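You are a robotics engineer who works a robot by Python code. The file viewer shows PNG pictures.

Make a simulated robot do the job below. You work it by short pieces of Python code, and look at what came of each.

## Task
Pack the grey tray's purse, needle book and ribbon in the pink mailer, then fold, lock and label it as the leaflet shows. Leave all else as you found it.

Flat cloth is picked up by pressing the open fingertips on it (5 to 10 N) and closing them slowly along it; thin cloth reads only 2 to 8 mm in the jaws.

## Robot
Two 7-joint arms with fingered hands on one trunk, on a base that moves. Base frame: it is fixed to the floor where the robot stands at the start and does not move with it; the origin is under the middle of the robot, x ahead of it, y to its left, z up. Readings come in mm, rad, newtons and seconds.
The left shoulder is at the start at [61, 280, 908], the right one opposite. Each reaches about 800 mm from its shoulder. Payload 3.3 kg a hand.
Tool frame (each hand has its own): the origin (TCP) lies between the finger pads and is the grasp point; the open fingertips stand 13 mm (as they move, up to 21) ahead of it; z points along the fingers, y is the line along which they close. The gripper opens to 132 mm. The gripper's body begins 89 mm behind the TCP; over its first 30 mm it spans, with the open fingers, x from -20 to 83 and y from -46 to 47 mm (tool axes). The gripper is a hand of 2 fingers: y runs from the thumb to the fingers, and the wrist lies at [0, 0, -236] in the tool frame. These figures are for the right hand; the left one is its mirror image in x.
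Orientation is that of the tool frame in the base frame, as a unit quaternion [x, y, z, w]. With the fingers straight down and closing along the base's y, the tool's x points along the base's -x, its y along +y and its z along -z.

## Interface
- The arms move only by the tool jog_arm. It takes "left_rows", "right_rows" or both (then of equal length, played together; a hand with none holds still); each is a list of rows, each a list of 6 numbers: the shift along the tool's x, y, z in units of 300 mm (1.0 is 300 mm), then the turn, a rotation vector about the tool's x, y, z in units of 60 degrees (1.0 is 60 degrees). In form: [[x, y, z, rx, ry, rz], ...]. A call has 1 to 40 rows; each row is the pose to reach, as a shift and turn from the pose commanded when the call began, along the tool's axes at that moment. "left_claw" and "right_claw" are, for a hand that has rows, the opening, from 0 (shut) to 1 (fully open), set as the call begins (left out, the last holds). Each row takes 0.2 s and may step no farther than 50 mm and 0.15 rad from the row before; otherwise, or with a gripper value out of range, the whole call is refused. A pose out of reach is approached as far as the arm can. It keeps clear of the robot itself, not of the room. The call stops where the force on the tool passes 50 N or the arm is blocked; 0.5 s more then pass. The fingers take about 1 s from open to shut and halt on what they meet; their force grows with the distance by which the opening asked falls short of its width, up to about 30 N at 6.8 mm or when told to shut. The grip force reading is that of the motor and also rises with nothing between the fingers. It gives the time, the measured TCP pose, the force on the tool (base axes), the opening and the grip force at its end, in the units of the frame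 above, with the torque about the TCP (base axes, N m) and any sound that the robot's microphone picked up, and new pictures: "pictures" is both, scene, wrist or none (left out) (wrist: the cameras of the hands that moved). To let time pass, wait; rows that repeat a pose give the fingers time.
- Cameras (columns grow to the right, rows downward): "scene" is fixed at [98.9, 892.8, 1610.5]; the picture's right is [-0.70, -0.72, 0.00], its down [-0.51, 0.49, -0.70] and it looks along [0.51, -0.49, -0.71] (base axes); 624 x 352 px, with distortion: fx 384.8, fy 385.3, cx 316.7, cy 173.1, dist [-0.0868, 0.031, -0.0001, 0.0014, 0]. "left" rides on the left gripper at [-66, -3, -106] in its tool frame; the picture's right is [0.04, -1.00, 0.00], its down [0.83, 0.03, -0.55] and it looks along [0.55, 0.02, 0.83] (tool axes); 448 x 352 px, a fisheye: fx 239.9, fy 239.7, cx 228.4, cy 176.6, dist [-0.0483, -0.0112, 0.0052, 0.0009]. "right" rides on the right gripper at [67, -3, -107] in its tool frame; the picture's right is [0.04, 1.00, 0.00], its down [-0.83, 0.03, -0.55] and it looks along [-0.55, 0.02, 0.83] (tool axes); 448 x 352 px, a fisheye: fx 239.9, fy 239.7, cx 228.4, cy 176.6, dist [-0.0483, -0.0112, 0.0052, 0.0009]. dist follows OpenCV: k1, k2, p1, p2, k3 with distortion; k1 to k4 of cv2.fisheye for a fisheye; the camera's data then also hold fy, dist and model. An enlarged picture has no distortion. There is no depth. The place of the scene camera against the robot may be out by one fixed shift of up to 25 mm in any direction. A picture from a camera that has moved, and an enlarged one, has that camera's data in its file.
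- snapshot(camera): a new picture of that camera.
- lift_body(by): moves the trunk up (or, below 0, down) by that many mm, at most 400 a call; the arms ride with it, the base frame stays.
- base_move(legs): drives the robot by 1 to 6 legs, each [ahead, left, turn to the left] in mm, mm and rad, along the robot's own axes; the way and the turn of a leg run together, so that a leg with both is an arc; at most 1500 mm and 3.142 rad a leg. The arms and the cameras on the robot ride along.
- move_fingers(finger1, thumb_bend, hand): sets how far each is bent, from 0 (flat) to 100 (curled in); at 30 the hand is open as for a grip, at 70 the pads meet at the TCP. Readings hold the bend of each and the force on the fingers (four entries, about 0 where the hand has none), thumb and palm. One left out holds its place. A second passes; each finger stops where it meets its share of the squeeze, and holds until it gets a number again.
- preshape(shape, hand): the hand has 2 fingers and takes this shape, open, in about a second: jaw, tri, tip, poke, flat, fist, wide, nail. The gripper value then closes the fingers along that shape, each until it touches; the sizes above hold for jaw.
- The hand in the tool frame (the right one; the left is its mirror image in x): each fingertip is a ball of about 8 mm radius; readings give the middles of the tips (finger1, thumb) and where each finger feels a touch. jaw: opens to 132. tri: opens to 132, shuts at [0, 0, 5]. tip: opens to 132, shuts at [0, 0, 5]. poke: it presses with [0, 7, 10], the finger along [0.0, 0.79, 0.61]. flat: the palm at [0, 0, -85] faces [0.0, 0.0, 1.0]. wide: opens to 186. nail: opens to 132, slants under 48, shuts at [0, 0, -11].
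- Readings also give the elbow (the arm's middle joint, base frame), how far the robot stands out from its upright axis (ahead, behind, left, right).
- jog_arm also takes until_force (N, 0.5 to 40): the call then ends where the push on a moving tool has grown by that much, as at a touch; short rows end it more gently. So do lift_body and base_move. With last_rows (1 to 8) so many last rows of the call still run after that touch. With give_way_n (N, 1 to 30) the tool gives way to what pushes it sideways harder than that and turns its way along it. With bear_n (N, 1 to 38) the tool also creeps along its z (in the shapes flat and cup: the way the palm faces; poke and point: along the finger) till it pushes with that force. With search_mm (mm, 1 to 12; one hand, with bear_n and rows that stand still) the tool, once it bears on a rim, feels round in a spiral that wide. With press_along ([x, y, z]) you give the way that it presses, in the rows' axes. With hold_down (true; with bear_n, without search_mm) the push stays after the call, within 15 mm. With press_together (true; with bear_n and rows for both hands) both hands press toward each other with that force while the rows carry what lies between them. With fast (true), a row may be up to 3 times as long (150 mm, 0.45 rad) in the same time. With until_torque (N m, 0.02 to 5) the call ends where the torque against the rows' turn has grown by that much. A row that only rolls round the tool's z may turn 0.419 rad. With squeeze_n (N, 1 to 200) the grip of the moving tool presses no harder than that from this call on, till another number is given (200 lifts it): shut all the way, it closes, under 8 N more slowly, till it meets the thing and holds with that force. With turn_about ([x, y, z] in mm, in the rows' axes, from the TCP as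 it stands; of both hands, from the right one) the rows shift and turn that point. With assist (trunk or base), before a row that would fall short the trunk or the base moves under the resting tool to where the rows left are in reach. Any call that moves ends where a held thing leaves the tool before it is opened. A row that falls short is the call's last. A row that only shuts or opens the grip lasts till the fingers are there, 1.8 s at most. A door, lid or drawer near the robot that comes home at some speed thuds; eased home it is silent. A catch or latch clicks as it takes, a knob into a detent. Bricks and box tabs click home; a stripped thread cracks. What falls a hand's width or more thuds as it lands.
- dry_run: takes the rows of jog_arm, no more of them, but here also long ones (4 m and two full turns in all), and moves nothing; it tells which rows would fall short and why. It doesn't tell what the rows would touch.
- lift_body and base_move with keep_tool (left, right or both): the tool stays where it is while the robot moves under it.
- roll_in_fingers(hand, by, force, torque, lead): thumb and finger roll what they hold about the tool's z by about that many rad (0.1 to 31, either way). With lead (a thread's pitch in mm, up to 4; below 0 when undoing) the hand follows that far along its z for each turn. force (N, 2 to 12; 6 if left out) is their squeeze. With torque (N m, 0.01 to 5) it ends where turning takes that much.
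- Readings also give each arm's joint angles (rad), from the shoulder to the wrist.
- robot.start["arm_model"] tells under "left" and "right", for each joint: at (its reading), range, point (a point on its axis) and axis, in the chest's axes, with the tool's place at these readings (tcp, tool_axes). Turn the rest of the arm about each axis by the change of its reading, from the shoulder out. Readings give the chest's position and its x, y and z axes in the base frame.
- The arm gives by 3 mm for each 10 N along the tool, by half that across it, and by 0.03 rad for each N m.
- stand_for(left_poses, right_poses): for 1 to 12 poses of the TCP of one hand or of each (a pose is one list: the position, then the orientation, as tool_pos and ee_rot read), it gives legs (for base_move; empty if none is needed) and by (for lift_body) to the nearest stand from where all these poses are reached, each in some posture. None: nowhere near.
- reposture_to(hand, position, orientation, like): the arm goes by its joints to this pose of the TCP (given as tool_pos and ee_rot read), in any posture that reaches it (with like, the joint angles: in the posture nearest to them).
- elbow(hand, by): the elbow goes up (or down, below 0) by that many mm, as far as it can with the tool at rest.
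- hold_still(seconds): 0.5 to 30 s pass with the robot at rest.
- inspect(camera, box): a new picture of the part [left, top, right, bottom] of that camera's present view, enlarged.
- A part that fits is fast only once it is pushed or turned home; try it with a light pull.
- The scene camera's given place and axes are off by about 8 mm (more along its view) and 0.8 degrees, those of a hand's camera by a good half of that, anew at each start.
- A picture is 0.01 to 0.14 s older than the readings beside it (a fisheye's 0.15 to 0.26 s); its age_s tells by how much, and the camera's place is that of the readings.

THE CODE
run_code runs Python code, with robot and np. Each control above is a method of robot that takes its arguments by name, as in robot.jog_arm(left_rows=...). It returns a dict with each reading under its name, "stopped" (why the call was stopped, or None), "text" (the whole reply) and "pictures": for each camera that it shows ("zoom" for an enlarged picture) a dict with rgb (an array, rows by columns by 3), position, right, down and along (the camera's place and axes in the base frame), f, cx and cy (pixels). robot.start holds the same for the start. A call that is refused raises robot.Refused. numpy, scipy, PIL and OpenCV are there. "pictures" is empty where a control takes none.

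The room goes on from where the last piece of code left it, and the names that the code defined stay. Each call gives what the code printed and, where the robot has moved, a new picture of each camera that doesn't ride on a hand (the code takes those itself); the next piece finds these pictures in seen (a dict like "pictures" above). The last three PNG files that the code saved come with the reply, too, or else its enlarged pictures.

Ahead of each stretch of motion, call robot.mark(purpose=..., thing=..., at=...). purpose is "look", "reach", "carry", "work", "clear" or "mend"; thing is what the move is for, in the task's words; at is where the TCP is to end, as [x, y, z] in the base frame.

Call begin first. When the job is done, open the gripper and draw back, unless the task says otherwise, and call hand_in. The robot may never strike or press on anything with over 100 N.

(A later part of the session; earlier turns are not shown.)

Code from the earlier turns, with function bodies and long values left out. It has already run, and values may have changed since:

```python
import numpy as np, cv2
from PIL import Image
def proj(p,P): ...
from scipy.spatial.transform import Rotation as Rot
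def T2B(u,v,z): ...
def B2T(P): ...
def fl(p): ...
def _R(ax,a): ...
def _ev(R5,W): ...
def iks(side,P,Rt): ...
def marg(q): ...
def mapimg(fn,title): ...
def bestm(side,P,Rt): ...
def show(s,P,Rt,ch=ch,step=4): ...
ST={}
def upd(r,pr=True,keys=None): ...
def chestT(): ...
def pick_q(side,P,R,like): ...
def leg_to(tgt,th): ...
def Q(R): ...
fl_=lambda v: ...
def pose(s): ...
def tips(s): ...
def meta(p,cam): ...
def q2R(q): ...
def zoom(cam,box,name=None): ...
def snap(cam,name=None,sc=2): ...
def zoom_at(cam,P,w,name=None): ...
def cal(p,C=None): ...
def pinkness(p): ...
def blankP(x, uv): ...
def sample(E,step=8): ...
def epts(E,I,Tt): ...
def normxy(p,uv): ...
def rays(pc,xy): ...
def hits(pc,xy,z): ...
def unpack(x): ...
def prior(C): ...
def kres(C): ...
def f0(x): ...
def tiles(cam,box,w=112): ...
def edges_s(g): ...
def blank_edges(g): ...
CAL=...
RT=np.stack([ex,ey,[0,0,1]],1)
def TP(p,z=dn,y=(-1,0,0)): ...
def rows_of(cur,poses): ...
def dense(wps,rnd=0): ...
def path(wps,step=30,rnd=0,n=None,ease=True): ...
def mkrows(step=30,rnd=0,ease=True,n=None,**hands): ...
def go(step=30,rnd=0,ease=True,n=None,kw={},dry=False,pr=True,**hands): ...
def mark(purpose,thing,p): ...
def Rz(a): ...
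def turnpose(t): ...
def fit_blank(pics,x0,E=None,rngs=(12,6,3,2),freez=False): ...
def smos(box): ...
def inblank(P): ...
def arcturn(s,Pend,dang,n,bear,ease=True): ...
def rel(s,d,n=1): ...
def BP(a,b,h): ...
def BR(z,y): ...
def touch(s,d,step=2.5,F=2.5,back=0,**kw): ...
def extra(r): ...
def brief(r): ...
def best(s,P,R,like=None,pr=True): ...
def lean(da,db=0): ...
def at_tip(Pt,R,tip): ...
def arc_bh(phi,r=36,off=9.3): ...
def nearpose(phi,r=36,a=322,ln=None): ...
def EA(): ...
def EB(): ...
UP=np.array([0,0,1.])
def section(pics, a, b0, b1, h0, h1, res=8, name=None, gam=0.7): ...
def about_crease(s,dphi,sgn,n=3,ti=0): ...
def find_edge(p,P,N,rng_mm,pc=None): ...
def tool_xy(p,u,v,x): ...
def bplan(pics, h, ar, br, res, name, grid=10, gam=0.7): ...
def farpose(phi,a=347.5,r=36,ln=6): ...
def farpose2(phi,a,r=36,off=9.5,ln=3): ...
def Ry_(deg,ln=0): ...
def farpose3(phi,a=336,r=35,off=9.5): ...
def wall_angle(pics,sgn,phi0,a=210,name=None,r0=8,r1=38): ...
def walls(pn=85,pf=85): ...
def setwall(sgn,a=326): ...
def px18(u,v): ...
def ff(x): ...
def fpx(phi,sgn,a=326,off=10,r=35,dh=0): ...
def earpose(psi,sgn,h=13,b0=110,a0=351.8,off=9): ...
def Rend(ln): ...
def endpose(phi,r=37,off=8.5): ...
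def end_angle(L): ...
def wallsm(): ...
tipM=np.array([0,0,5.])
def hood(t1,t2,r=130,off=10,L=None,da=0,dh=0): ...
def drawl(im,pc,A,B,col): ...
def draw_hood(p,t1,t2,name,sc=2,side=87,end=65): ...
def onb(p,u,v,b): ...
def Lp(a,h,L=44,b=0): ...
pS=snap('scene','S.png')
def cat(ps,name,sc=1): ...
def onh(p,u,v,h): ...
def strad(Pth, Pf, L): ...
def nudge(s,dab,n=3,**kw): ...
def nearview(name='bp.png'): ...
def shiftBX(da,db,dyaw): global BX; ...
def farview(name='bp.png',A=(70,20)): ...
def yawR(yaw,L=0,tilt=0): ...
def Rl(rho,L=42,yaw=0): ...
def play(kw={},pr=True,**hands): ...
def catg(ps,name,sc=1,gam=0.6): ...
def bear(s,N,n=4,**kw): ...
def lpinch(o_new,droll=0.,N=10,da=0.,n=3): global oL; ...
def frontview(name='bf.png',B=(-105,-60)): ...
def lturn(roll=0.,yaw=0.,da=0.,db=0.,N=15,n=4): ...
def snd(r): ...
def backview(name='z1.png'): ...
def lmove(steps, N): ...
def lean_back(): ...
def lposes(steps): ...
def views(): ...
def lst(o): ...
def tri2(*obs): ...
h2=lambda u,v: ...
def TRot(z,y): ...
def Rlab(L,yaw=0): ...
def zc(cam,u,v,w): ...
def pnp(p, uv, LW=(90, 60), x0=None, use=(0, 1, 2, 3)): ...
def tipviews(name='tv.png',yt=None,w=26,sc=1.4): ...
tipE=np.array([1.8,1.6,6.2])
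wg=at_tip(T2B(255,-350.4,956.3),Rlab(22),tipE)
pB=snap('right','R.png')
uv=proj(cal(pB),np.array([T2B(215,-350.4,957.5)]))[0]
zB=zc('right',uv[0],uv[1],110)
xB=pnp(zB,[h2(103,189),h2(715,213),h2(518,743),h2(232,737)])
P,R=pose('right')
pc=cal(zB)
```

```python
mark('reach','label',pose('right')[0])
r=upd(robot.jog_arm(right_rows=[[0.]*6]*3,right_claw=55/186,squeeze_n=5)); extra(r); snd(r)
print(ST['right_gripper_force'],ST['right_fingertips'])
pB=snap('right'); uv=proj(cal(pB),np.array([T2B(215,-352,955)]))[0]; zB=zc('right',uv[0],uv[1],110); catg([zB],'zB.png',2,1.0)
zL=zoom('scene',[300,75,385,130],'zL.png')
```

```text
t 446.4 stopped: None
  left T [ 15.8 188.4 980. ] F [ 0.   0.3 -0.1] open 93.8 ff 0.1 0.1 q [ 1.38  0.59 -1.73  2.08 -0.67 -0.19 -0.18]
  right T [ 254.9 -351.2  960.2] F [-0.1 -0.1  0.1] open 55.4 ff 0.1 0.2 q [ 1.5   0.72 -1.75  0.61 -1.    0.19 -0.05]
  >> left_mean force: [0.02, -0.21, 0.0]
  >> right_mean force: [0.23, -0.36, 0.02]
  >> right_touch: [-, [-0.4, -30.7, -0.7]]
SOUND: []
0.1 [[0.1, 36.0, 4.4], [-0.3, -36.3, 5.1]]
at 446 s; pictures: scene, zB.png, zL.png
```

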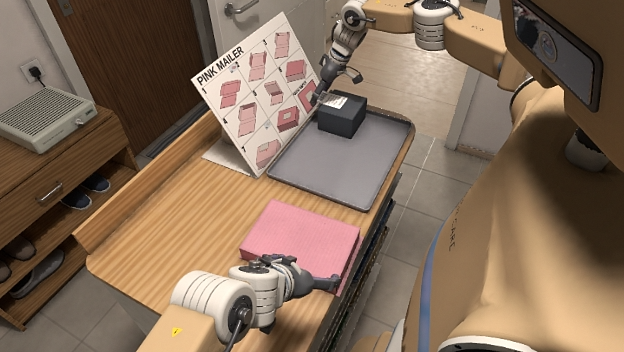

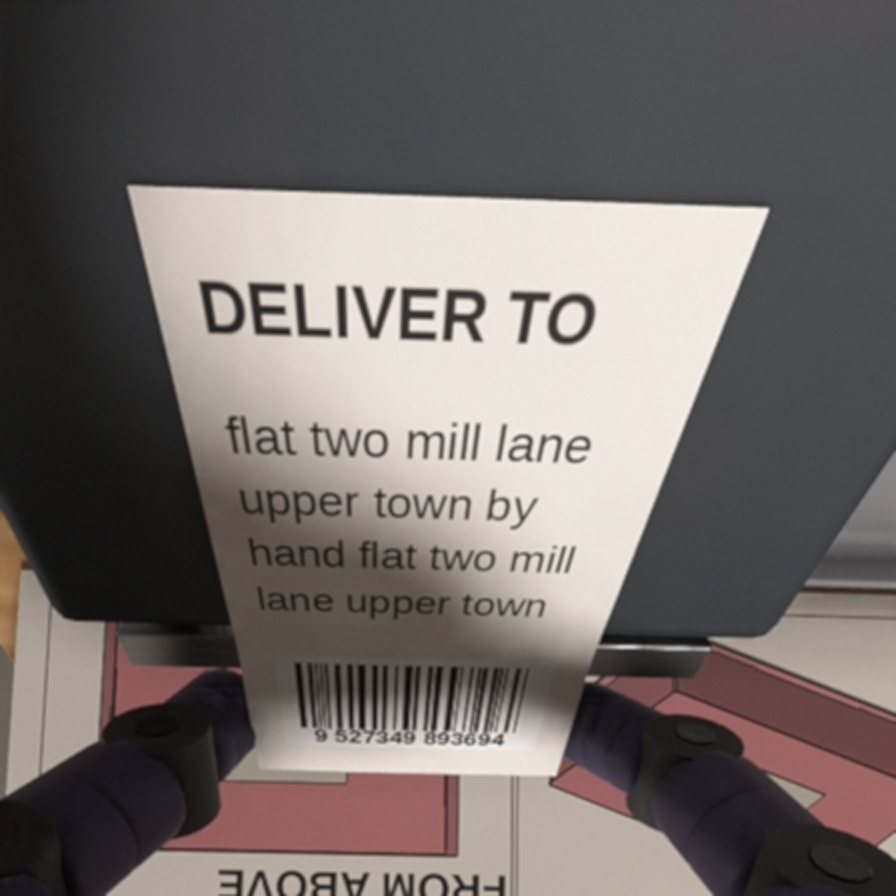

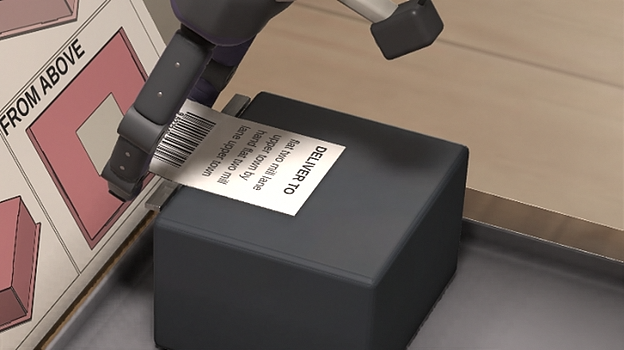

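```python
cB=[h2(127,184),h2(770,208),h2(555,777),h2(259,768)]
xB2=pnp(zB,cB)
P,R=pose('right')
def labcorn(x): return (np.array([[-45,-30,0],[-45,30,0],[45,30,0],[45,-30,0]])@(RT@Rot.from_rotvec(x[3:]).as_matrix()).T+T2B(*x[:3]))
for x in (xB,xB2): print([B2T(c).round(1) for c in labcorn(x)])
print([(R.T@(c-P)).round(1) for c in labcorn(xB2)])
zL=zoom('scene',[305,85,355,113]); catg([zL],'zL.png',2,0.8)
Z=tipviews(w=34)
```

```text
centre [ 220.  -352.1  959. ] rot deg [ 0.7 -2.7  0.3] res 0.03
[array([ 175. , -383.8,  954.3]), array([ 174.8, -323.8,  954.2]), array([ 264.8, -323.5,  953.4]), array([ 265. , -383.5,  953.5])]
[array([ 175.2, -382.3,  956.5]), array([ 174.9, -322.3,  957.2]), array([ 264.8, -321.9,  961.5]), array([ 265.1, -381.9,  960.8])]
[array([ 75. , -31.5, -26.7]), array([ 75.4,  28.5, -27.3]), array([-9.5, 29.3,  2.6]), array([ -9.8, -30.7,   3.2])]
14.965488340545301 px/mm
14.185256794196452 px/mm
at 446 s; pictures: zL.png, tv.png
```

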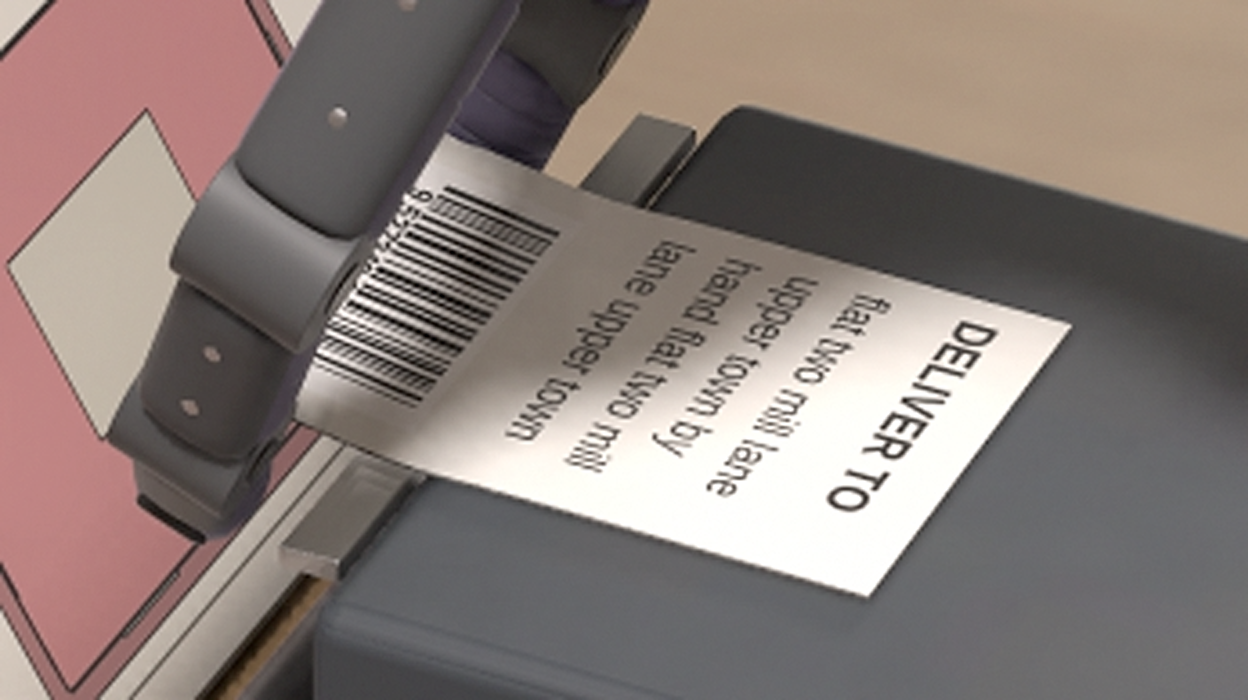

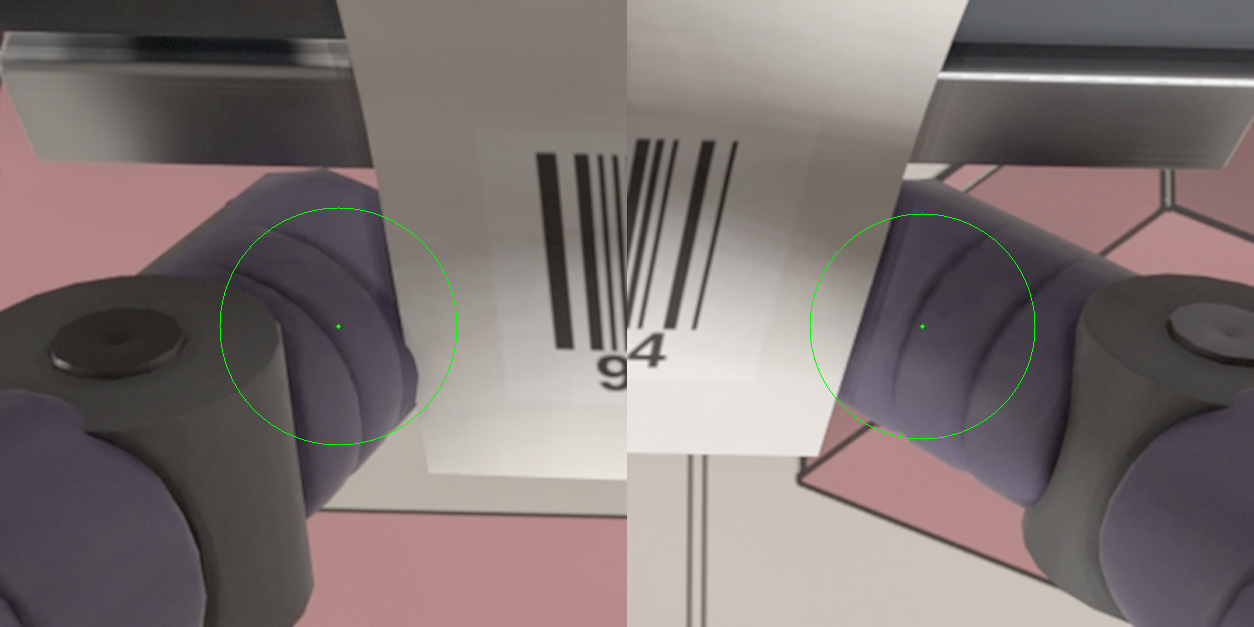

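```python
mark('mend','label',pose('right')[0]+UP*4)
r=upd(robot.jog_arm(right_rows=rel('right',(0,0,4.2),2),right_claw=68/186,squeeze_n=5)); extra(r); snd(r)
print([B2T(t).round(1) for t in tips('right')])
pB=snap('right'); uv=proj(cal(pB),np.array([T2B(215,-352,956)]))[0]; zB=zc('right',uv[0],uv[1],100); catg([zB],'zB.png',2,1.0)
zL=zoom('scene',[305,85,355,113]); catg([zL],'zL.png',2,0.8)
Z=tipviews(w=34)
```

```text
t 447.2 stopped: None
  left T [ 15.7 188.4 980. ] F [-0.5  0.1  0.5] open 93.8 ff 0.0 0.0 q [ 1.38  0.59 -1.73  2.08 -0.67 -0.19 -0.18]
  right T [ 254.7 -351.4  963.4] F [-0.4  0.3 -0.8] open 67.3 ff 0.0 0.0 q [ 1.51  0.73 -1.74  0.62 -1.01  0.18 -0.04]
SOUND: []
[array([ 257.2, -310. ,  959.1]), array([ 256.3, -393.6,  957.9])]
14.246980935671013 px/mm
13.521457861876618 px/mm
at 447 s; pictures: scene, zB.png, zL.png, tv.png
```

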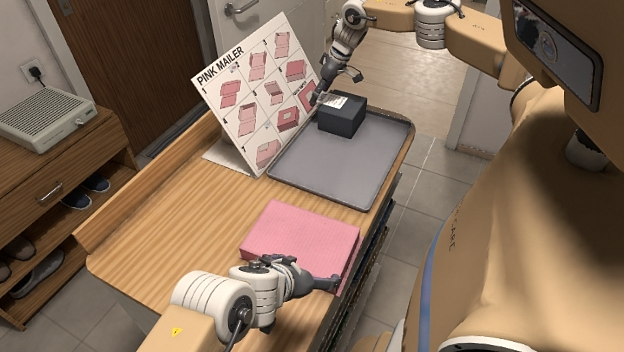

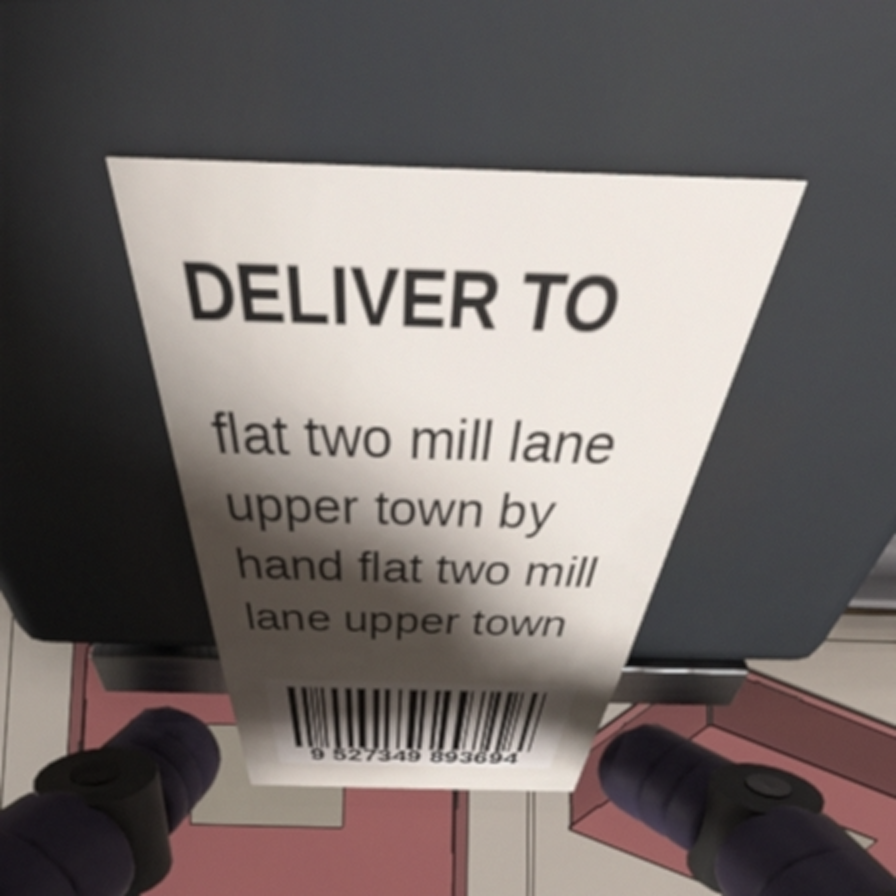

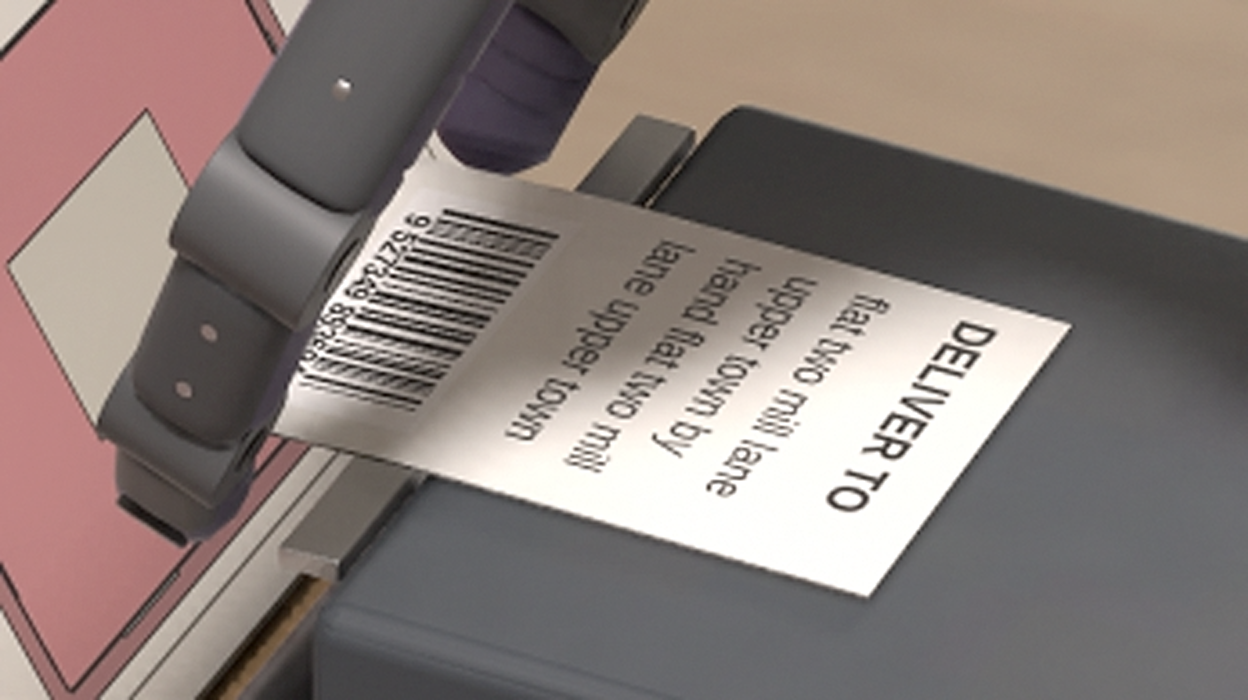

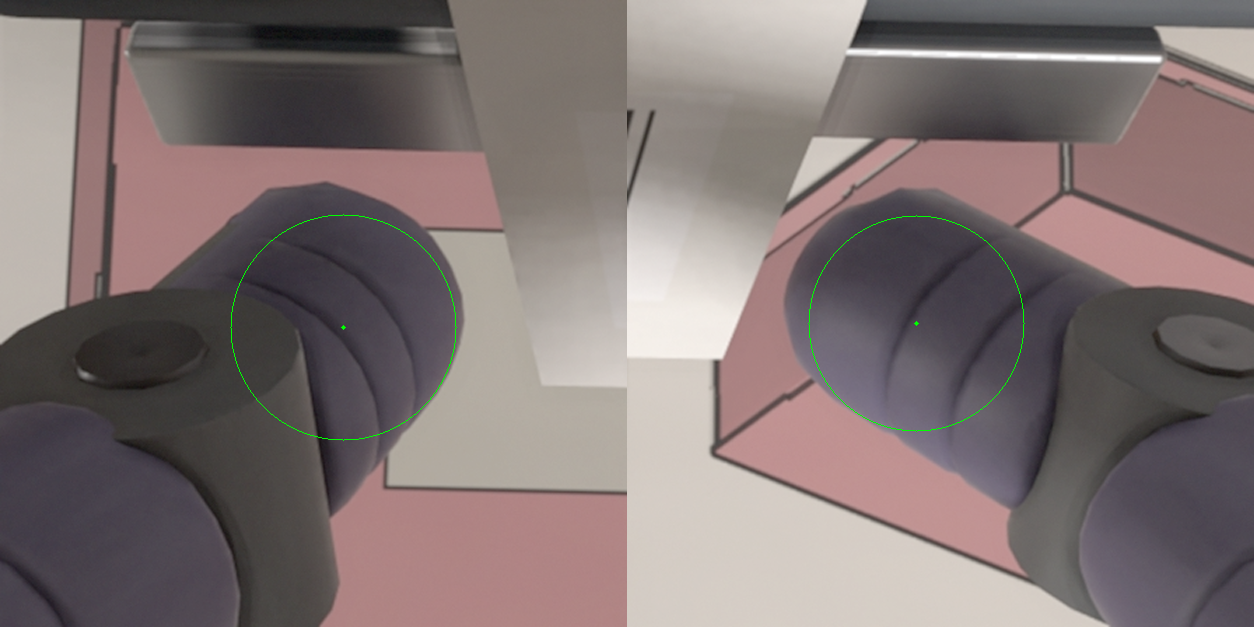

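```python
mark('reach','label',pose('right')[0])
r=upd(robot.jog_arm(right_rows=[[0.]*6]*2,right_claw=56/186,squeeze_n=4)); extra(r); snd(r)
print(ST['right_gripper_force'],ST['right_fingertips'])
def labviews(u=215,v=-352,z=956,w=100):
    global zB
    pB=snap('right'); uv=proj(cal(pB),np.array([T2B(u,v,z)]))[0]; zB=zc('right',uv[0],uv[1],w); catg([zB],'zB.png',2,1.0)
    P,R=pose('right'); uv=proj(cal(pS),np.array([P+R@np.array([25,0,0.])]))[0]
    zL=zoom('scene',[uv[0]-28,uv[1]-16,uv[0]+28,uv[1]+16]); catg([zL],'zL.png',2,0.8); return zL
zL=labviews()
```

```text
t 448.3 stopped: None
  left T [ 15.8 188.4 980. ] F [-0.6 -0.2 -0.8] open 93.8 ff 0.1 0.0 q [ 1.38  0.59 -1.73  2.08 -0.67 -0.19 -0.18]
  right T [ 254.7 -351.3  963.4] F [ 0.8 -0.2  0.6] open 56.1 ff 3.3 3.0 q [ 1.51  0.73 -1.74  0.62 -1.01  0.18 -0.04]
  >> left_mean force: [-0.14, -0.04, 0.11]
  >> right_mean force: [0.19, 0.13, 0.27]
  >> right_touch: [[0.1, 30.3, 5.6], [0.0, -30.4, 4.9]]
SOUND: []
2.6 [[0.2, 35.9, 5.3], [0.5, -35.6, 4.7]]
at 448 s; pictures: scene, zB.png, zL.png
```

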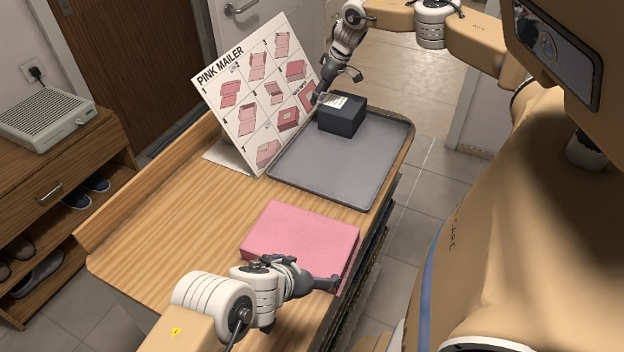

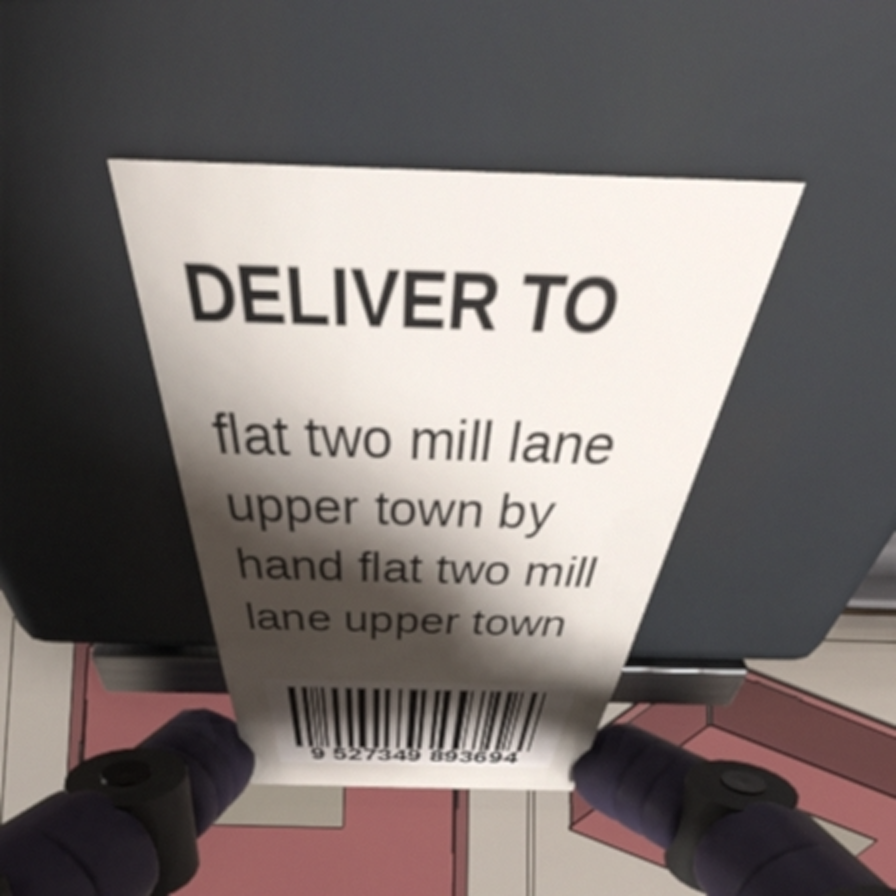

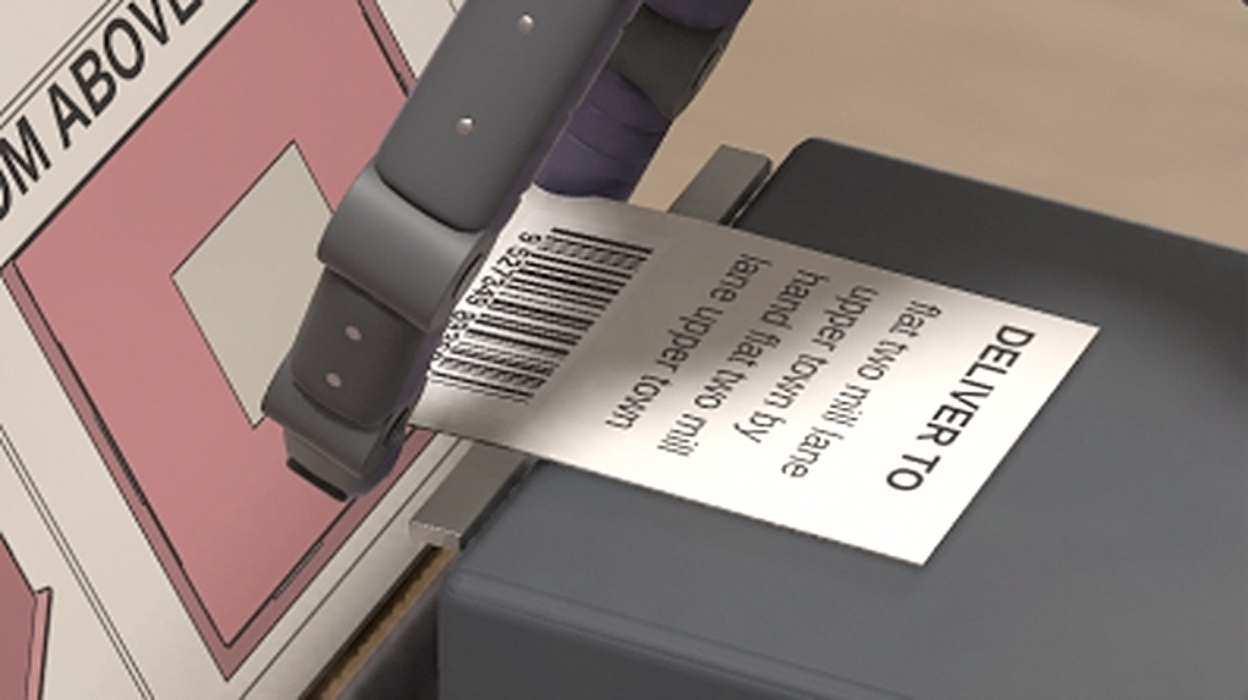

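```python
P,R=pose('right')
def dT(du,dv,dz): return RT@np.array([du,dv,dz],float)
W=[(P+dT(-1,0,7),R),(P+dT(-4.5,0,16),R),(P+dT(-10,0,30),R)]
mark('carry','label',W[-1])
r=go(right=W,step=4,ease=False,kw=dict(until_force=3)); snd(r)
print(ST['right_gripper_force'],ST['right_fingertips'])
zL=labviews(z=965)
```

```text
t 449.5 stopped: stopped in row 4 (right hand): the held thing left the tool; the commanded pose is now the measured one
  left T [ 16.  188.5 979.9] F [ 0.2 -0.6  0. ] open 93.8 ff 0.1 0.1 q [ 1.38  0.59 -1.73  2.08 -0.67 -0.19 -0.18]
  right T [ 251.2 -353.8  975.5] F [ 0.5 -0.2 -0.8] open 54.9 ff 0.0 0.0 q [ 1.53  0.75 -1.73  0.66 -1.04  0.16 -0.04]
SOUND: []
0.0 [[0.2, 35.9, 6.0], [0.5, -35.6, 4.7]]
at 450 s; pictures: scene, zB.png, zL.png
```

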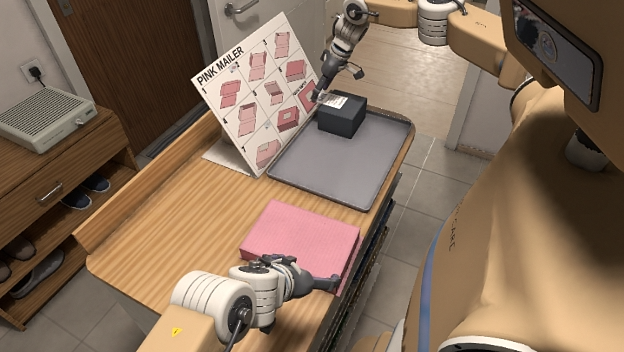

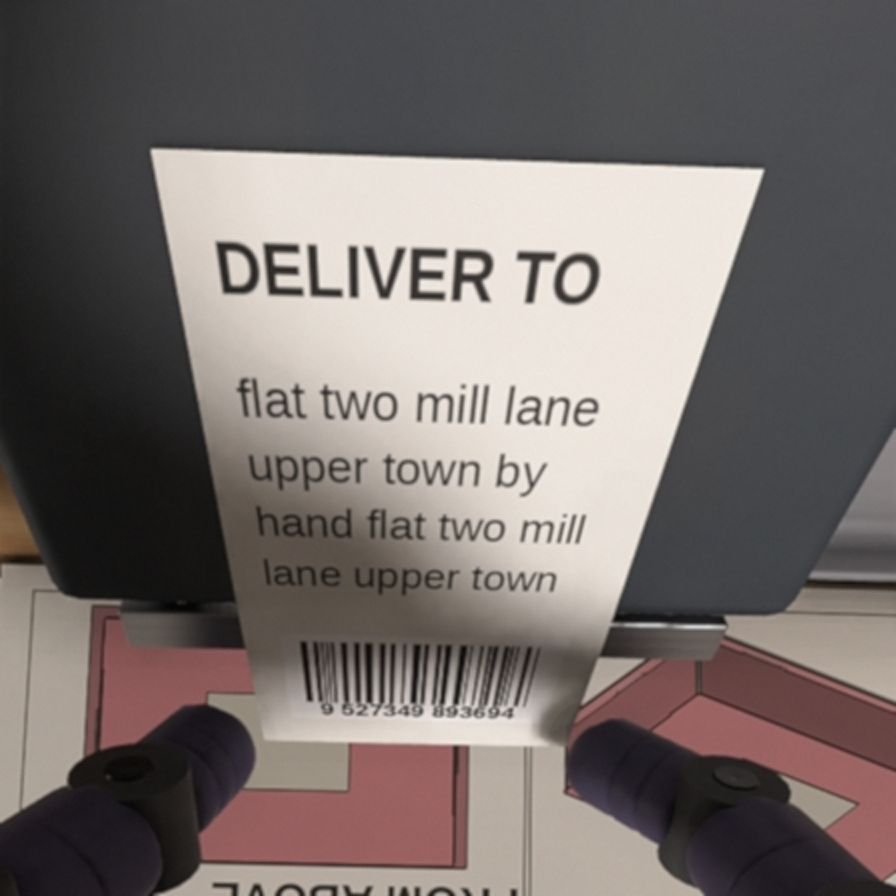

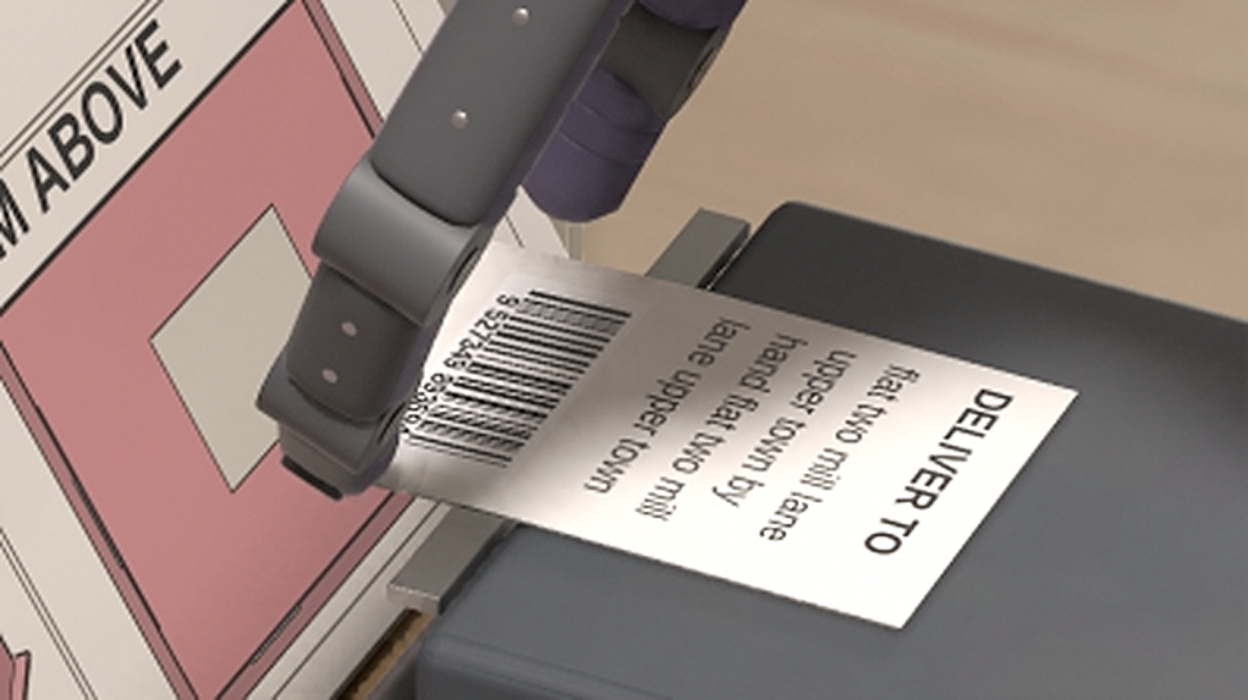

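```python
print([j['range'] for j in robot.start['arm_model']['right']['joints']] if 'joints' in robot.start['arm_model']['right'] else robot.start['arm_model']['right'])
c,A=chestT(); print(B2T(c),RT.T@A, ST['robot x, y, heading'], ST['stands out'], ST['trunk travel left (down, up)'])
print(robot.start['chest position'],robot.start['chest axes'])
print(ST['right_joint angles'])
```

```text
{'at': [2.78572, -0.31678, -1.98758, 0.84491, 1.09293, 2.00503, -2.51851], 'range': [[-1.15192, 2.96706], [-0.40143, 2.56563], [-2.56563, 2.56563], [0.03491, 2.51327], [-1.46608, 1.46608], [-2.00713, 2.00713], [-3.00197, 3.00197]], 'point': [[16.2, -215.5, 0.1], [16.2, -281.6, 0.0], [44.8, -254.5, 77.9], [119.5, -166.6, 248.4], [205.9, -6.8, 332.2], [163.1, 45.2, 354.0], [174.2, 45.4, 300.1]], 'axis': [[0.0003, -1.0, -0.0015], [0.9387, 0.0008, -0.3446], [0.3274, 0.3103, 0.8925], [-0.902, 0.3841, 0.1973], [0.0579, -0.3452, 0.9367], [-0.7948, -0.5837, -0.166], [0.2016, 0.004, -0.9795]], 'slides': [False, False, False, False, False, False, False], 'tcp': [210.8, 46.1, 122.5], 'tool_axes': [[-0.9795, -0.0001, -0.2016], [-0.0009, 1.0, 0.0039], [0.2016, 0.004, -0.9795]]}
[-293.17  175.29 1300.3 ] [[ 1.    0.03  0.01]
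 [-0.03  1.   -0.  ]
 [-0.01  0.    1.  ]] [103.8, 512.5, 0.313] [580.0, 303.0, 480.0, 586.0] [-582.0, 178.0]
[44.5, 0.7, 911.2] [[0.98, -0.0003, -0.199], [0.0, 1.0, -0.0015], [0.199, 0.0015, 0.98]]
[1.532, 0.752, -1.73, 0.661, -1.037, 0.161, -0.042]
at 450 s; pictures: none, as the robot has not moved
```

```python
def Rpin(beta,lam,sg,yaw=0):
    b,l=np.radians(beta),np.radians(lam); t=np.array([np.cos(b),0,np.sin(b)]); v=np.array([0,1.,0])
    z=-t*np.cos(l)-v*np.sin(l); y=sg*np.array([np.sin(b),0,-np.cos(b)])   # sg=+1: finger1 on the sticky side
    Y=Rot.from_euler('z',yaw,degrees=True).as_matrix()
    return TRot(Y@z,Y@y)
def ikm(s,P,R,dz=0,dv=0,du=0):
    c,A=chestT(); c=c+RT@np.array([du,dv,dz]); q,E=iks(s,A.T@(np.array(P)-c),A.T@R)
    if len(q)==0: return None
    m=marg(q); k=(q[:,2]<-0.7)
    i=np.argmax(m); out=(round(m[i],2),q[i])
    j=np.argmax(np.where(k,m,-1)); return (round(m[i],2),round(m[j],2) if k.any() else None,q[j] if k.any() else q[i],B2T(c+A@E[j if k.any() else i]).round(0))
for dv in (0,-200):
  for dz in (0,-150,-280):
    for beta in (0,60,90,105,120):
        for lam in (0,20,40,60,80,100):
            if beta<60 and lam<80: continue
            for sg in (1,-1):
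                R=Rpin(beta,lam,sg); w=at_tip(T2B(247,-352,968),R,tipM); o=ikm('right',*w,dz=dz,dv=dv)
                if o and o[0]>0.1: print(dv,dz,beta,lam,sg,o)
```

```text
40 1 (np.float64(0.25), np.float64(0.07), array([ 1.62,  0.25, -1.03,  0.44,  1.39, -1.94, -1.32]), array([   2., -161., 1046.]))
0 -280 105 40 -1 (np.float64(0.25), np.float64(0.08), array([ 1.63,  0.21, -0.93,  0.37,  1.39, -1.83,  1.8 ]), array([   3., -149., 1051.]))
0 -280 105 60 1 (np.float64(0.13), np.float64(0.04), array([ 1.54,  0.22, -1.43,  0.44,  1.43, -1.94, -1.14]), array([   5., -146., 1014.]))
0 -280 105 60 -1 (np.float64(0.16), np.float64(0.07), array([ 1.54,  0.23, -1.42,  0.46,  1.39, -1.94,  2.04]), array([   5., -150., 1014.]))
0 -280 105 80 1 (np.float64(0.21), np.float64(0.17), array([ 1.45,  0.16, -1.67,  0.36,  1.22, -1.84, -0.78]), array([   4., -131.,  978.]))
0 -280 105 80 -1 (np.float64(0.23), np.float64(0.23), array([ 1.64,  0.15, -1.24,  0.26, -1.21, -1.73, -1.8 ]), array([   6., -127., 1047.]))
0 -280 105 100 1 (np.float64(0.22), np.float64(0.17), array([ 1.39,  0.17, -1.89,  0.34,  0.63, -1.84, -0.12]), array([  -1., -134.,  956.]))
0 -280 105 100 -1 (np.float64(0.24), np.float64(0.16), array([ 1.49,  0.16, -1.59,  0.36, -0.57, -1.85, -2.22]), array([   5., -131.,  992.]))
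0 -280 120 0 1 (np.float64(0.24), np.float64(0.22), array([ 2.31,  0.66, -2.35,  0.76, -1.22,  0.59,  1.68]), array([ -94., -273., 1166.]))
0 -280 120 0 -1 (np.float64(0.31), np.float64(0.22), array([ 2.29,  0.65, -2.32,  0.7 , -1.25,  0.58, -1.5 ]), array([ -89., -269., 1164.]))
0 -280 120 20 1 (np.float64(0.26), np.float64(0.17), array([ 2.39,  0.61, -2.4 ,  1.12, -1.22,  0.19,  2.04]), array([-100., -259., 1187.]))
0 -280 120 20 -1 (np.float64(0.31), np.float64(0.2), array([ 2.36,  0.62, -2.33,  1.09, -1.26,  0.16, -1.14]), array([ -96., -261., 1181.]))
0 -280 120 40 -1 (np.float64(0.12), np.float64(0.06), array([ 2.27,  0.42, -2.36,  1.12, -1.4 , -0.1 , -0.9 ]), array([ -62., -212., 1177.]))
0 -280 120 80 1 (np.float64(0.14), np.float64(0.09), array([ 1.61,  0.19, -1.13,  0.37, -1.37, -1.84,  1.74]), array([   5., -142., 1040.]))
0 -280 120 80 -1 (np.float64(0.14), np.float64(0.12), array([ 1.6 ,  0.21, -1.11,  0.4 , -1.34, -1.86, -1.44]), array([   5., -146., 1038.]))
0 -280 120 100 1 (np.float64(0.23), np.float64(0.2), array([ 1.4 ,  0.12, -1.79,  0.25,  0.37, -1.8 ,  0.36]), array([   2., -119.,  962.]))
0 -280 120 100 -1 (np.float64(0.25), np.float64(0.2), array([ 1.47,  0.12, -1.65,  0.27, -0.28, -1.81, -2.22]), array([   6., -118.,  985.]))
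-200 0 90 0 1 (np.float64(0.35), None, array([ 1.2 , -0.02, -0.07,  0.44,  0.8 , -1.65, -0.78]), array([  -3., -305., 1219.]))
-200 0 90 0 -1 (np.float64(0.36), None, array([ 1.2 , -0.01, -0.07,  0.44,  0.76, -1.65,  2.4 ]), array([  -4., -306., 1219.]))
-200 0 90 20 1 (np.float64(0.34), None, array([ 1.21,  0.06, -0.29,  0.45, -0.75, -1.66,  0.78]), array([  -3., -320., 1221.]))
-200 0 90 20 -1 (np.float64(0.35), None, array([ 1.21,  0.05, -0.29,  0.45, -0.71, -1.66, -2.4 ]), array([  -4., -319., 1220.]))
-200 0 90 40 1 (np.float64(0.3), np.float64(0.3), array([ 1.19, -0.1 , -0.76,  0.34, -0.04, -1.67,  0.36]), array([ -10., -263., 1210.]))
-200 0 90 40 -1 (np.float64(0.18), np.float64(0.18), array([ 1.23, -0.14, -0.76,  0.22, -0.07, -1.6 , -2.76]), array([  -7., -252., 1223.]))
-200 0 105 0 1 (np.float64(0.46), np.float64(0.46), array([ 1.73,  0.47, -2.1 ,  1.13, -0.99,  0.15,  2.28]), array([ -16., -420., 1326.]))
-200 0 105 0 -1 (np.float64(0.43), np.float64(0.43), array([ 1.71,  0.47, -2.04,  1.1 , -1.03,  0.13, -0.9 ]), array([ -16., -420., 1321.]))
-200 0 105 20 1 (np.float64(0.28), np.float64(0.28), array([ 1.72,  0.16, -2.23,  0.99, -1.19,  0.03,  2.46]), array([   6., -336., 1321.]))
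-200 0 105 20 -1 (np.float64(0.28), np.float64(0.28), array([ 1.73,  0.14, -2.29,  0.99, -1.16,  0.07, -0.66]), array([   6., -332., 1325.]))
-200 0 105 40 1 (np.float64(0.33), np.float64(0.33), array([ 1.15,  0.04, -0.71,  0.61, -1.11, -1.67,  1.5 ]), array([ -11., -303., 1197.]))
-200 0 105 40 -1 (np.float64(0.34), np.float64(0.34), array([ 1.17,  0.03, -0.75,  0.56, -1.12, -1.63, -1.62]), array([  -8., -300., 1204.]))
-200 0 120 0 1 (np.float64(0.57), np.float64(0.57), array([ 1.68,  0.7 , -2.  ,  1.53, -0.84, -0.29,  2.34]), array([ -48., -477., 1310.]))
-200 0 120 0 -1 (np.float64(0.59), np.float64(0.59), array([ 1.63,  0.71, -1.91,  1.51, -0.88, -0.31, -0.84]), array([ -49., -480., 1302.]))
-200 0 120 20 1 (np.float64(0.36), np.float64(0.36), array([ 0.73,  0.25, -0.8 ,  1.42,  1.07, -1.64, -0.36]), array([ -80., -362., 1098.]))
-200 0 120 20 -1 (np.float64(0.37), np.float64(0.33), array([ 1.72,  0.33, -2.15,  1.39, -1.13, -0.4 , -0.42]), array([  -3., -384., 1322.]))
-200 0 120 40 1 (np.float64(0.24), np.float64(0.24), array([ 0.97,  0.14, -0.73,  1.  , -1.23, -1.77,  1.8 ]), array([ -33., -334., 1152.]))
-200 0 120 40 -1 (np.float64(0.24), np.float64(0.24), array([ 0.97,  0.15, -0.73,  1.01, -1.19, -1.76, -1.38]), array([ -34., -335., 1152.]))
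-200 0 120 60 1 (np.float64(0.31), np.float64(0.31), array([ 1.11, -0.08, -1.21,  0.49, -0.59, -1.7 ,  1.5 ]), array([ -22., -261., 1179.]))
-200 0 120 60 -1 (np.float64(0.3), np.float64(0.3), array([ 1.11, -0.08, -1.21,  0.49, -0.55, -1.7 , -1.68]), array([ -22., -262., 1178.]))
-200 -150 0 100 -1 (np.float64(0.11), np.float64(0.11), array([ 1.18, -0.26, -1.79,  0.22,  0.46, -1.89,  1.5 ]), array([ -31., -210., 1039.]))
-200 -150 90 40 1 (np.float64(0.13), np.float64(0.12), array([ 1.46, -0.23, -0.92,  0.15,  0.84, -1.86, -0.6 ]), array([  -4., -223., 1134.]))
-200 -150 90 40 -1 (np.float64(0.13), np.float64(0.08), array([ 1.43, -0.18, -0.97,  0.27,  0.81, -1.93,  2.58]), array([  -1., -237., 1125.]))
-200 -150 90 60 1 (np.float64(0.12), np.float64(0.12), array([ 1.44, -0.21, -0.93,  0.21, -0.4 , -1.89,  0.6 ]), array([  -3., -229., 1129.]))
-200 -150 90 60 -1 (np.float64(0.12), np.float64(0.12), array([ 1.45, -0.23, -0.97,  0.16, -0.29, -1.85, -2.64]), array([  -5., -221., 1130.]))
-200 -150 105 0 1 (np.float64(0.3), np.float64(0.3), array([ 2.09,  0.41, -2.2 ,  1.13, -1.17,  0.43,  2.28]), array([ -36., -405., 1269.]))
-200 -150 105 0 -1 (np.float64(0.31), np.float64(0.31), array([ 2.11,  0.39, -2.25,  1.13, -1.13,  0.46, -0.84]), array([ -37., -402., 1273.]))
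-200 -150 105 20 1 (np.float64(0.15), np.float64(0.15), array([ 2.1 ,  0.1 , -2.42,  1.08, -1.24,  0.39,  2.46]), array([ -21., -322., 1276.]))
-200 -150 105 20 -1 (np.float64(0.18), np.float64(0.18), array([ 2.08,  0.11, -2.37,  1.04, -1.28,  0.37, -0.72]), array([ -18., -322., 1271.]))
-200 -150 120 0 1 (np.float64(0.39), np.float64(0.39), array([ 2.08,  0.68, -2.04,  1.59, -1.08, -0.02,  2.46]), array([ -68., -472., 1255.]))
-200 -150 120 0 -1 (np.float64(0.44), np.float64(0.44), array([ 2.12,  0.65, -2.12,  1.59, -1.03,  0.01, -0.66]), array([ -69., -468., 1264.]))
-200 -150 120 20 1 (np.float64(0.22), np.float64(0.22), array([ 2.12,  0.32, -2.22,  1.52, -1.24, -0.08,  2.76]), array([ -34., -381., 1282.]))
-200 -150 120 20 -1 (np.float64(0.28), np.float64(0.28), array([ 2.16,  0.29, -2.29,  1.52, -1.19, -0.04, -0.36]), array([ -36., -374., 1290.]))
-200 -280 105 20 1 (np.float64(0.13), None, array([ 2.22, -0.27,  2.22,  0.72,  1.29,  0.95, -2.1 ]), array([ -42., -257., 1177.]))
-200 -280 105 20 -1 (np.float64(0.15), None, array([ 2.21, -0.24,  2.24,  0.66,  1.32,  0.98,  1.08]), array([ -39., -265., 1174.]))
-200 -280 105 40 -1 (np.float64(0.11), None, array([ 2.02, -0.22,  2.42,  0.27,  1.36,  1.52,  1.38]), array([ -13., -268., 1123.]))
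-200 -280 120 0 1 (np.float64(0.3), np.float64(0.3), array([ 2.4 ,  0.53, -2.17,  1.39, -1.16,  0.34,  2.4 ]), array([ -95., -435., 1202.]))
-200 -280 120 0 -1 (np.float64(0.33), np.float64(0.33), array([ 2.43,  0.51, -2.23,  1.39, -1.11,  0.37, -0.72]), array([ -97., -431., 1207.]))
-200 -280 120 20 1 (np.float64(0.18), np.float64(0.18), array([ 2.41,  0.22, -2.31,  1.33, -1.29,  0.27,  2.58]), array([ -75., -352., 1219.]))
-200 -280 120 20 -1 (np.float64(0.19), np.float64(0.19), array([ 2.43,  0.19, -2.37,  1.34, -1.23,  0.31, -0.54]), array([ -78., -346., 1224.]))
at 450 s; pictures: none, as the robot has not moved
```

```python
for dz in (0,-120):
    for beta in (0,75,90,100,110,120):
        for lam in (0,15,30,45,60,80,100):
            if beta<60 and lam<80: continue
            o=[ikm('right',*at_tip(T2B(245,-352,968),Rpin(beta,lam,sg),tipM),dz=dz) for sg in (1,-1)]
            if o[0] and o[0][0]>0.05: print(dz,beta,lam,float(o[0][0]),o[0][2],o[0][3], o[1][2][-1] if o[1] else None)
```

```text
0 90 30 0.45 [ 1.13  0.31 -0.43  0.49  0.03 -1.51 -0.12] [ -21. -188. 1202.] 2.76
0 90 45 0.44 [ 1.12  0.27 -0.76  0.47 -0.01 -1.5   0.12] [ -21. -171. 1192.] -2.76
0 100 0 0.49 [ 1.11  0.41  0.28  0.53 -0.22 -1.51 -0.3 ] [ -40. -234. 1205.] 2.5199999999999996
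0 100 15 0.58 [ 1.59  0.35 -2.48  0.37 -1.01  0.54  1.86] [  -7. -195. 1279.] -2.4
0 100 30 0.57 [ 1.24  0.47 -0.75  0.52 -1.08 -1.18  1.08] [ -27. -225. 1231.] -2.1
0 100 45 0.58 [ 1.14  0.41 -0.84  0.63 -0.83 -1.42  1.02] [ -29. -207. 1201.] -2.16
0 100 60 0.5 [ 1.03  0.26 -1.09  0.53  0.34 -1.51  0.18] [ -33. -160. 1160.] -2.46
0 110 0 0.58 [ 1.62  0.73 -2.02  0.71 -0.94  0.31  1.68] [ -55. -286. 1297.] -1.44
0 110 15 0.58 [ 1.67  0.71 -2.08  0.97 -0.98 -0.05  1.92] [ -50. -281. 1307.] -1.26
0 110 30 0.58 [ 1.63  0.56 -2.11  0.96 -1.1  -0.3   2.1 ] [ -27. -244. 1297.] -1.02
0 110 45 0.57 [ 1.04  0.52 -0.84  0.92 -0.9  -1.43  1.26] [ -52. -237. 1181.] -1.92
0 110 60 0.56 [ 0.95  0.27 -1.11  0.61  0.73 -1.45  0.  ] [ -46. -163. 1142.] -1.8
0 120 0 0.69 [ 1.57  0.98 -1.88  1.1  -0.76  0.06  1.74] [-105. -336. 1289.] -1.44
0 120 15 0.67 [ 1.57  0.92 -1.88  1.26 -0.87 -0.33  1.92] [ -90. -324. 1290.] -1.2000000000000002
0 120 30 0.68 [ 1.62  0.71 -2.06  1.24 -1.   -0.53  2.22] [ -51. -281. 1295.] -0.96
0 120 45 0.6 [ 0.75  0.45 -0.79  1.13  0.86 -1.4  -0.18] [ -90. -219. 1113.] -1.6800000000000002
0 120 60 0.58 [ 0.9   0.32 -1.16  0.73  0.89 -1.42  0.06] [ -58. -176. 1130.] -1.44
-120 0 100 0.36 [ 1.09  0.19 -1.72  0.39  1.01 -1.62 -2.04] [ -31. -137. 1038.] 1.1399999999999997
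-120 90 15 0.3 [ 1.44  0.37 -0.17  0.36 -0.18 -1.71 -0.18] [ -12. -212. 1171.] 2.76
-120 90 30 0.31 [ 1.35  0.25 -0.57  0.43  0.74 -1.7  -0.84] [  -2. -168. 1140.] 2.34
-120 90 45 0.37 [ 1.3   0.2  -0.85  0.42  0.91 -1.66 -0.84] [  -2. -147. 1117.] 2.34
-120 90 60 0.35 [ 1.24  0.16 -1.12  0.38  0.89 -1.65 -0.66] [  -6. -133. 1095.] 2.5199999999999996
-120 90 80 0.3 [ 1.2   0.17 -1.47  0.38  0.42 -1.7  -0.06] [ -13. -132. 1074.] -2.52
-120 100 0 0.33 [ 1.45  0.36  0.05  0.37  0.7  -1.67 -1.08] [ -14. -215. 1172.] 2.0999999999999996
-120 100 15 0.4 [ 1.88  0.19  2.16  0.6   1.04  0.73 -2.58] [ -13. -190. 1247.] 0.5999999999999996
-120 100 30 0.31 [ 1.85  0.29 -2.44  0.56 -1.31  0.25  1.86] [  -6. -176. 1233.] -1.32
-120 100 45 0.23 [ 1.21  0.3  -0.96  0.69  1.24 -1.75 -0.96] [ -14. -176. 1093.] 2.2199999999999998
-120 100 60 0.31 [ 1.19  0.24 -1.21  0.56  1.16 -1.7  -0.72] [ -14. -154. 1081.] -1.86
-120 100 80 0.31 [ 1.18  0.17 -1.51  0.39  0.63 -1.69 -0.06] [ -16. -133. 1067.] -2.16
-120 110 0 0.33 [ 1.94  0.69 -2.2   0.73 -1.13  0.47  1.68] [ -59. -278. 1248.] -1.44
-120 110 15 0.35 [ 1.98  0.68 -2.18  1.   -1.18  0.1   1.92] [ -60. -276. 1259.] -1.2000000000000002
-120 110 30 0.24 [ 1.98  0.53 -2.31  1.09 -1.23 -0.08  2.16] [ -38. -240. 1263.] -1.02
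-120 110 45 0.19 [ 0.98  0.57 -0.71  1.3   0.23 -1.81  0.06] [ -64. -250. 1055.] 2.76
-120 110 60 0.2 [ 1.18  0.38 -1.38  0.82  1.23 -1.81 -0.54] [ -25. -192. 1076.] 2.58
-120 110 80 0.32 [ 1.16  0.18 -1.53  0.41  0.77 -1.68  0.  ] [ -19. -135. 1062.] -1.86
-120 120 0 0.47 [ 1.97  0.97 -2.05  1.16 -1.    0.16  1.8 ] [-114. -335. 1238.] -1.32
-120 120 15 0.4 [ 2.    0.89 -2.11  1.34 -1.07 -0.15  2.04] [ -98. -320. 1250.] -1.08
-120 120 30 0.3 [ 2.03  0.67 -2.29  1.37 -1.15 -0.3   2.34] [ -62. -275. 1266.] -0.8399999999999999
-120 120 45 0.26 [ 0.9   0.64 -0.71  1.46  0.21 -1.75  0.24] [ -85. -269. 1043.] 2.76
-120 120 60 0.19 [ 1.07  0.61 -1.06  1.29 -0.02 -1.82  0.66] [ -61. -258. 1069.] -2.52
-120 120 80 0.35 [ 1.31  0.19 -1.38  0.39 -0.89 -1.65  1.62] [  -3. -139. 1108.] -1.56
at 450 s; pictures: none, as the robot has not moved
```

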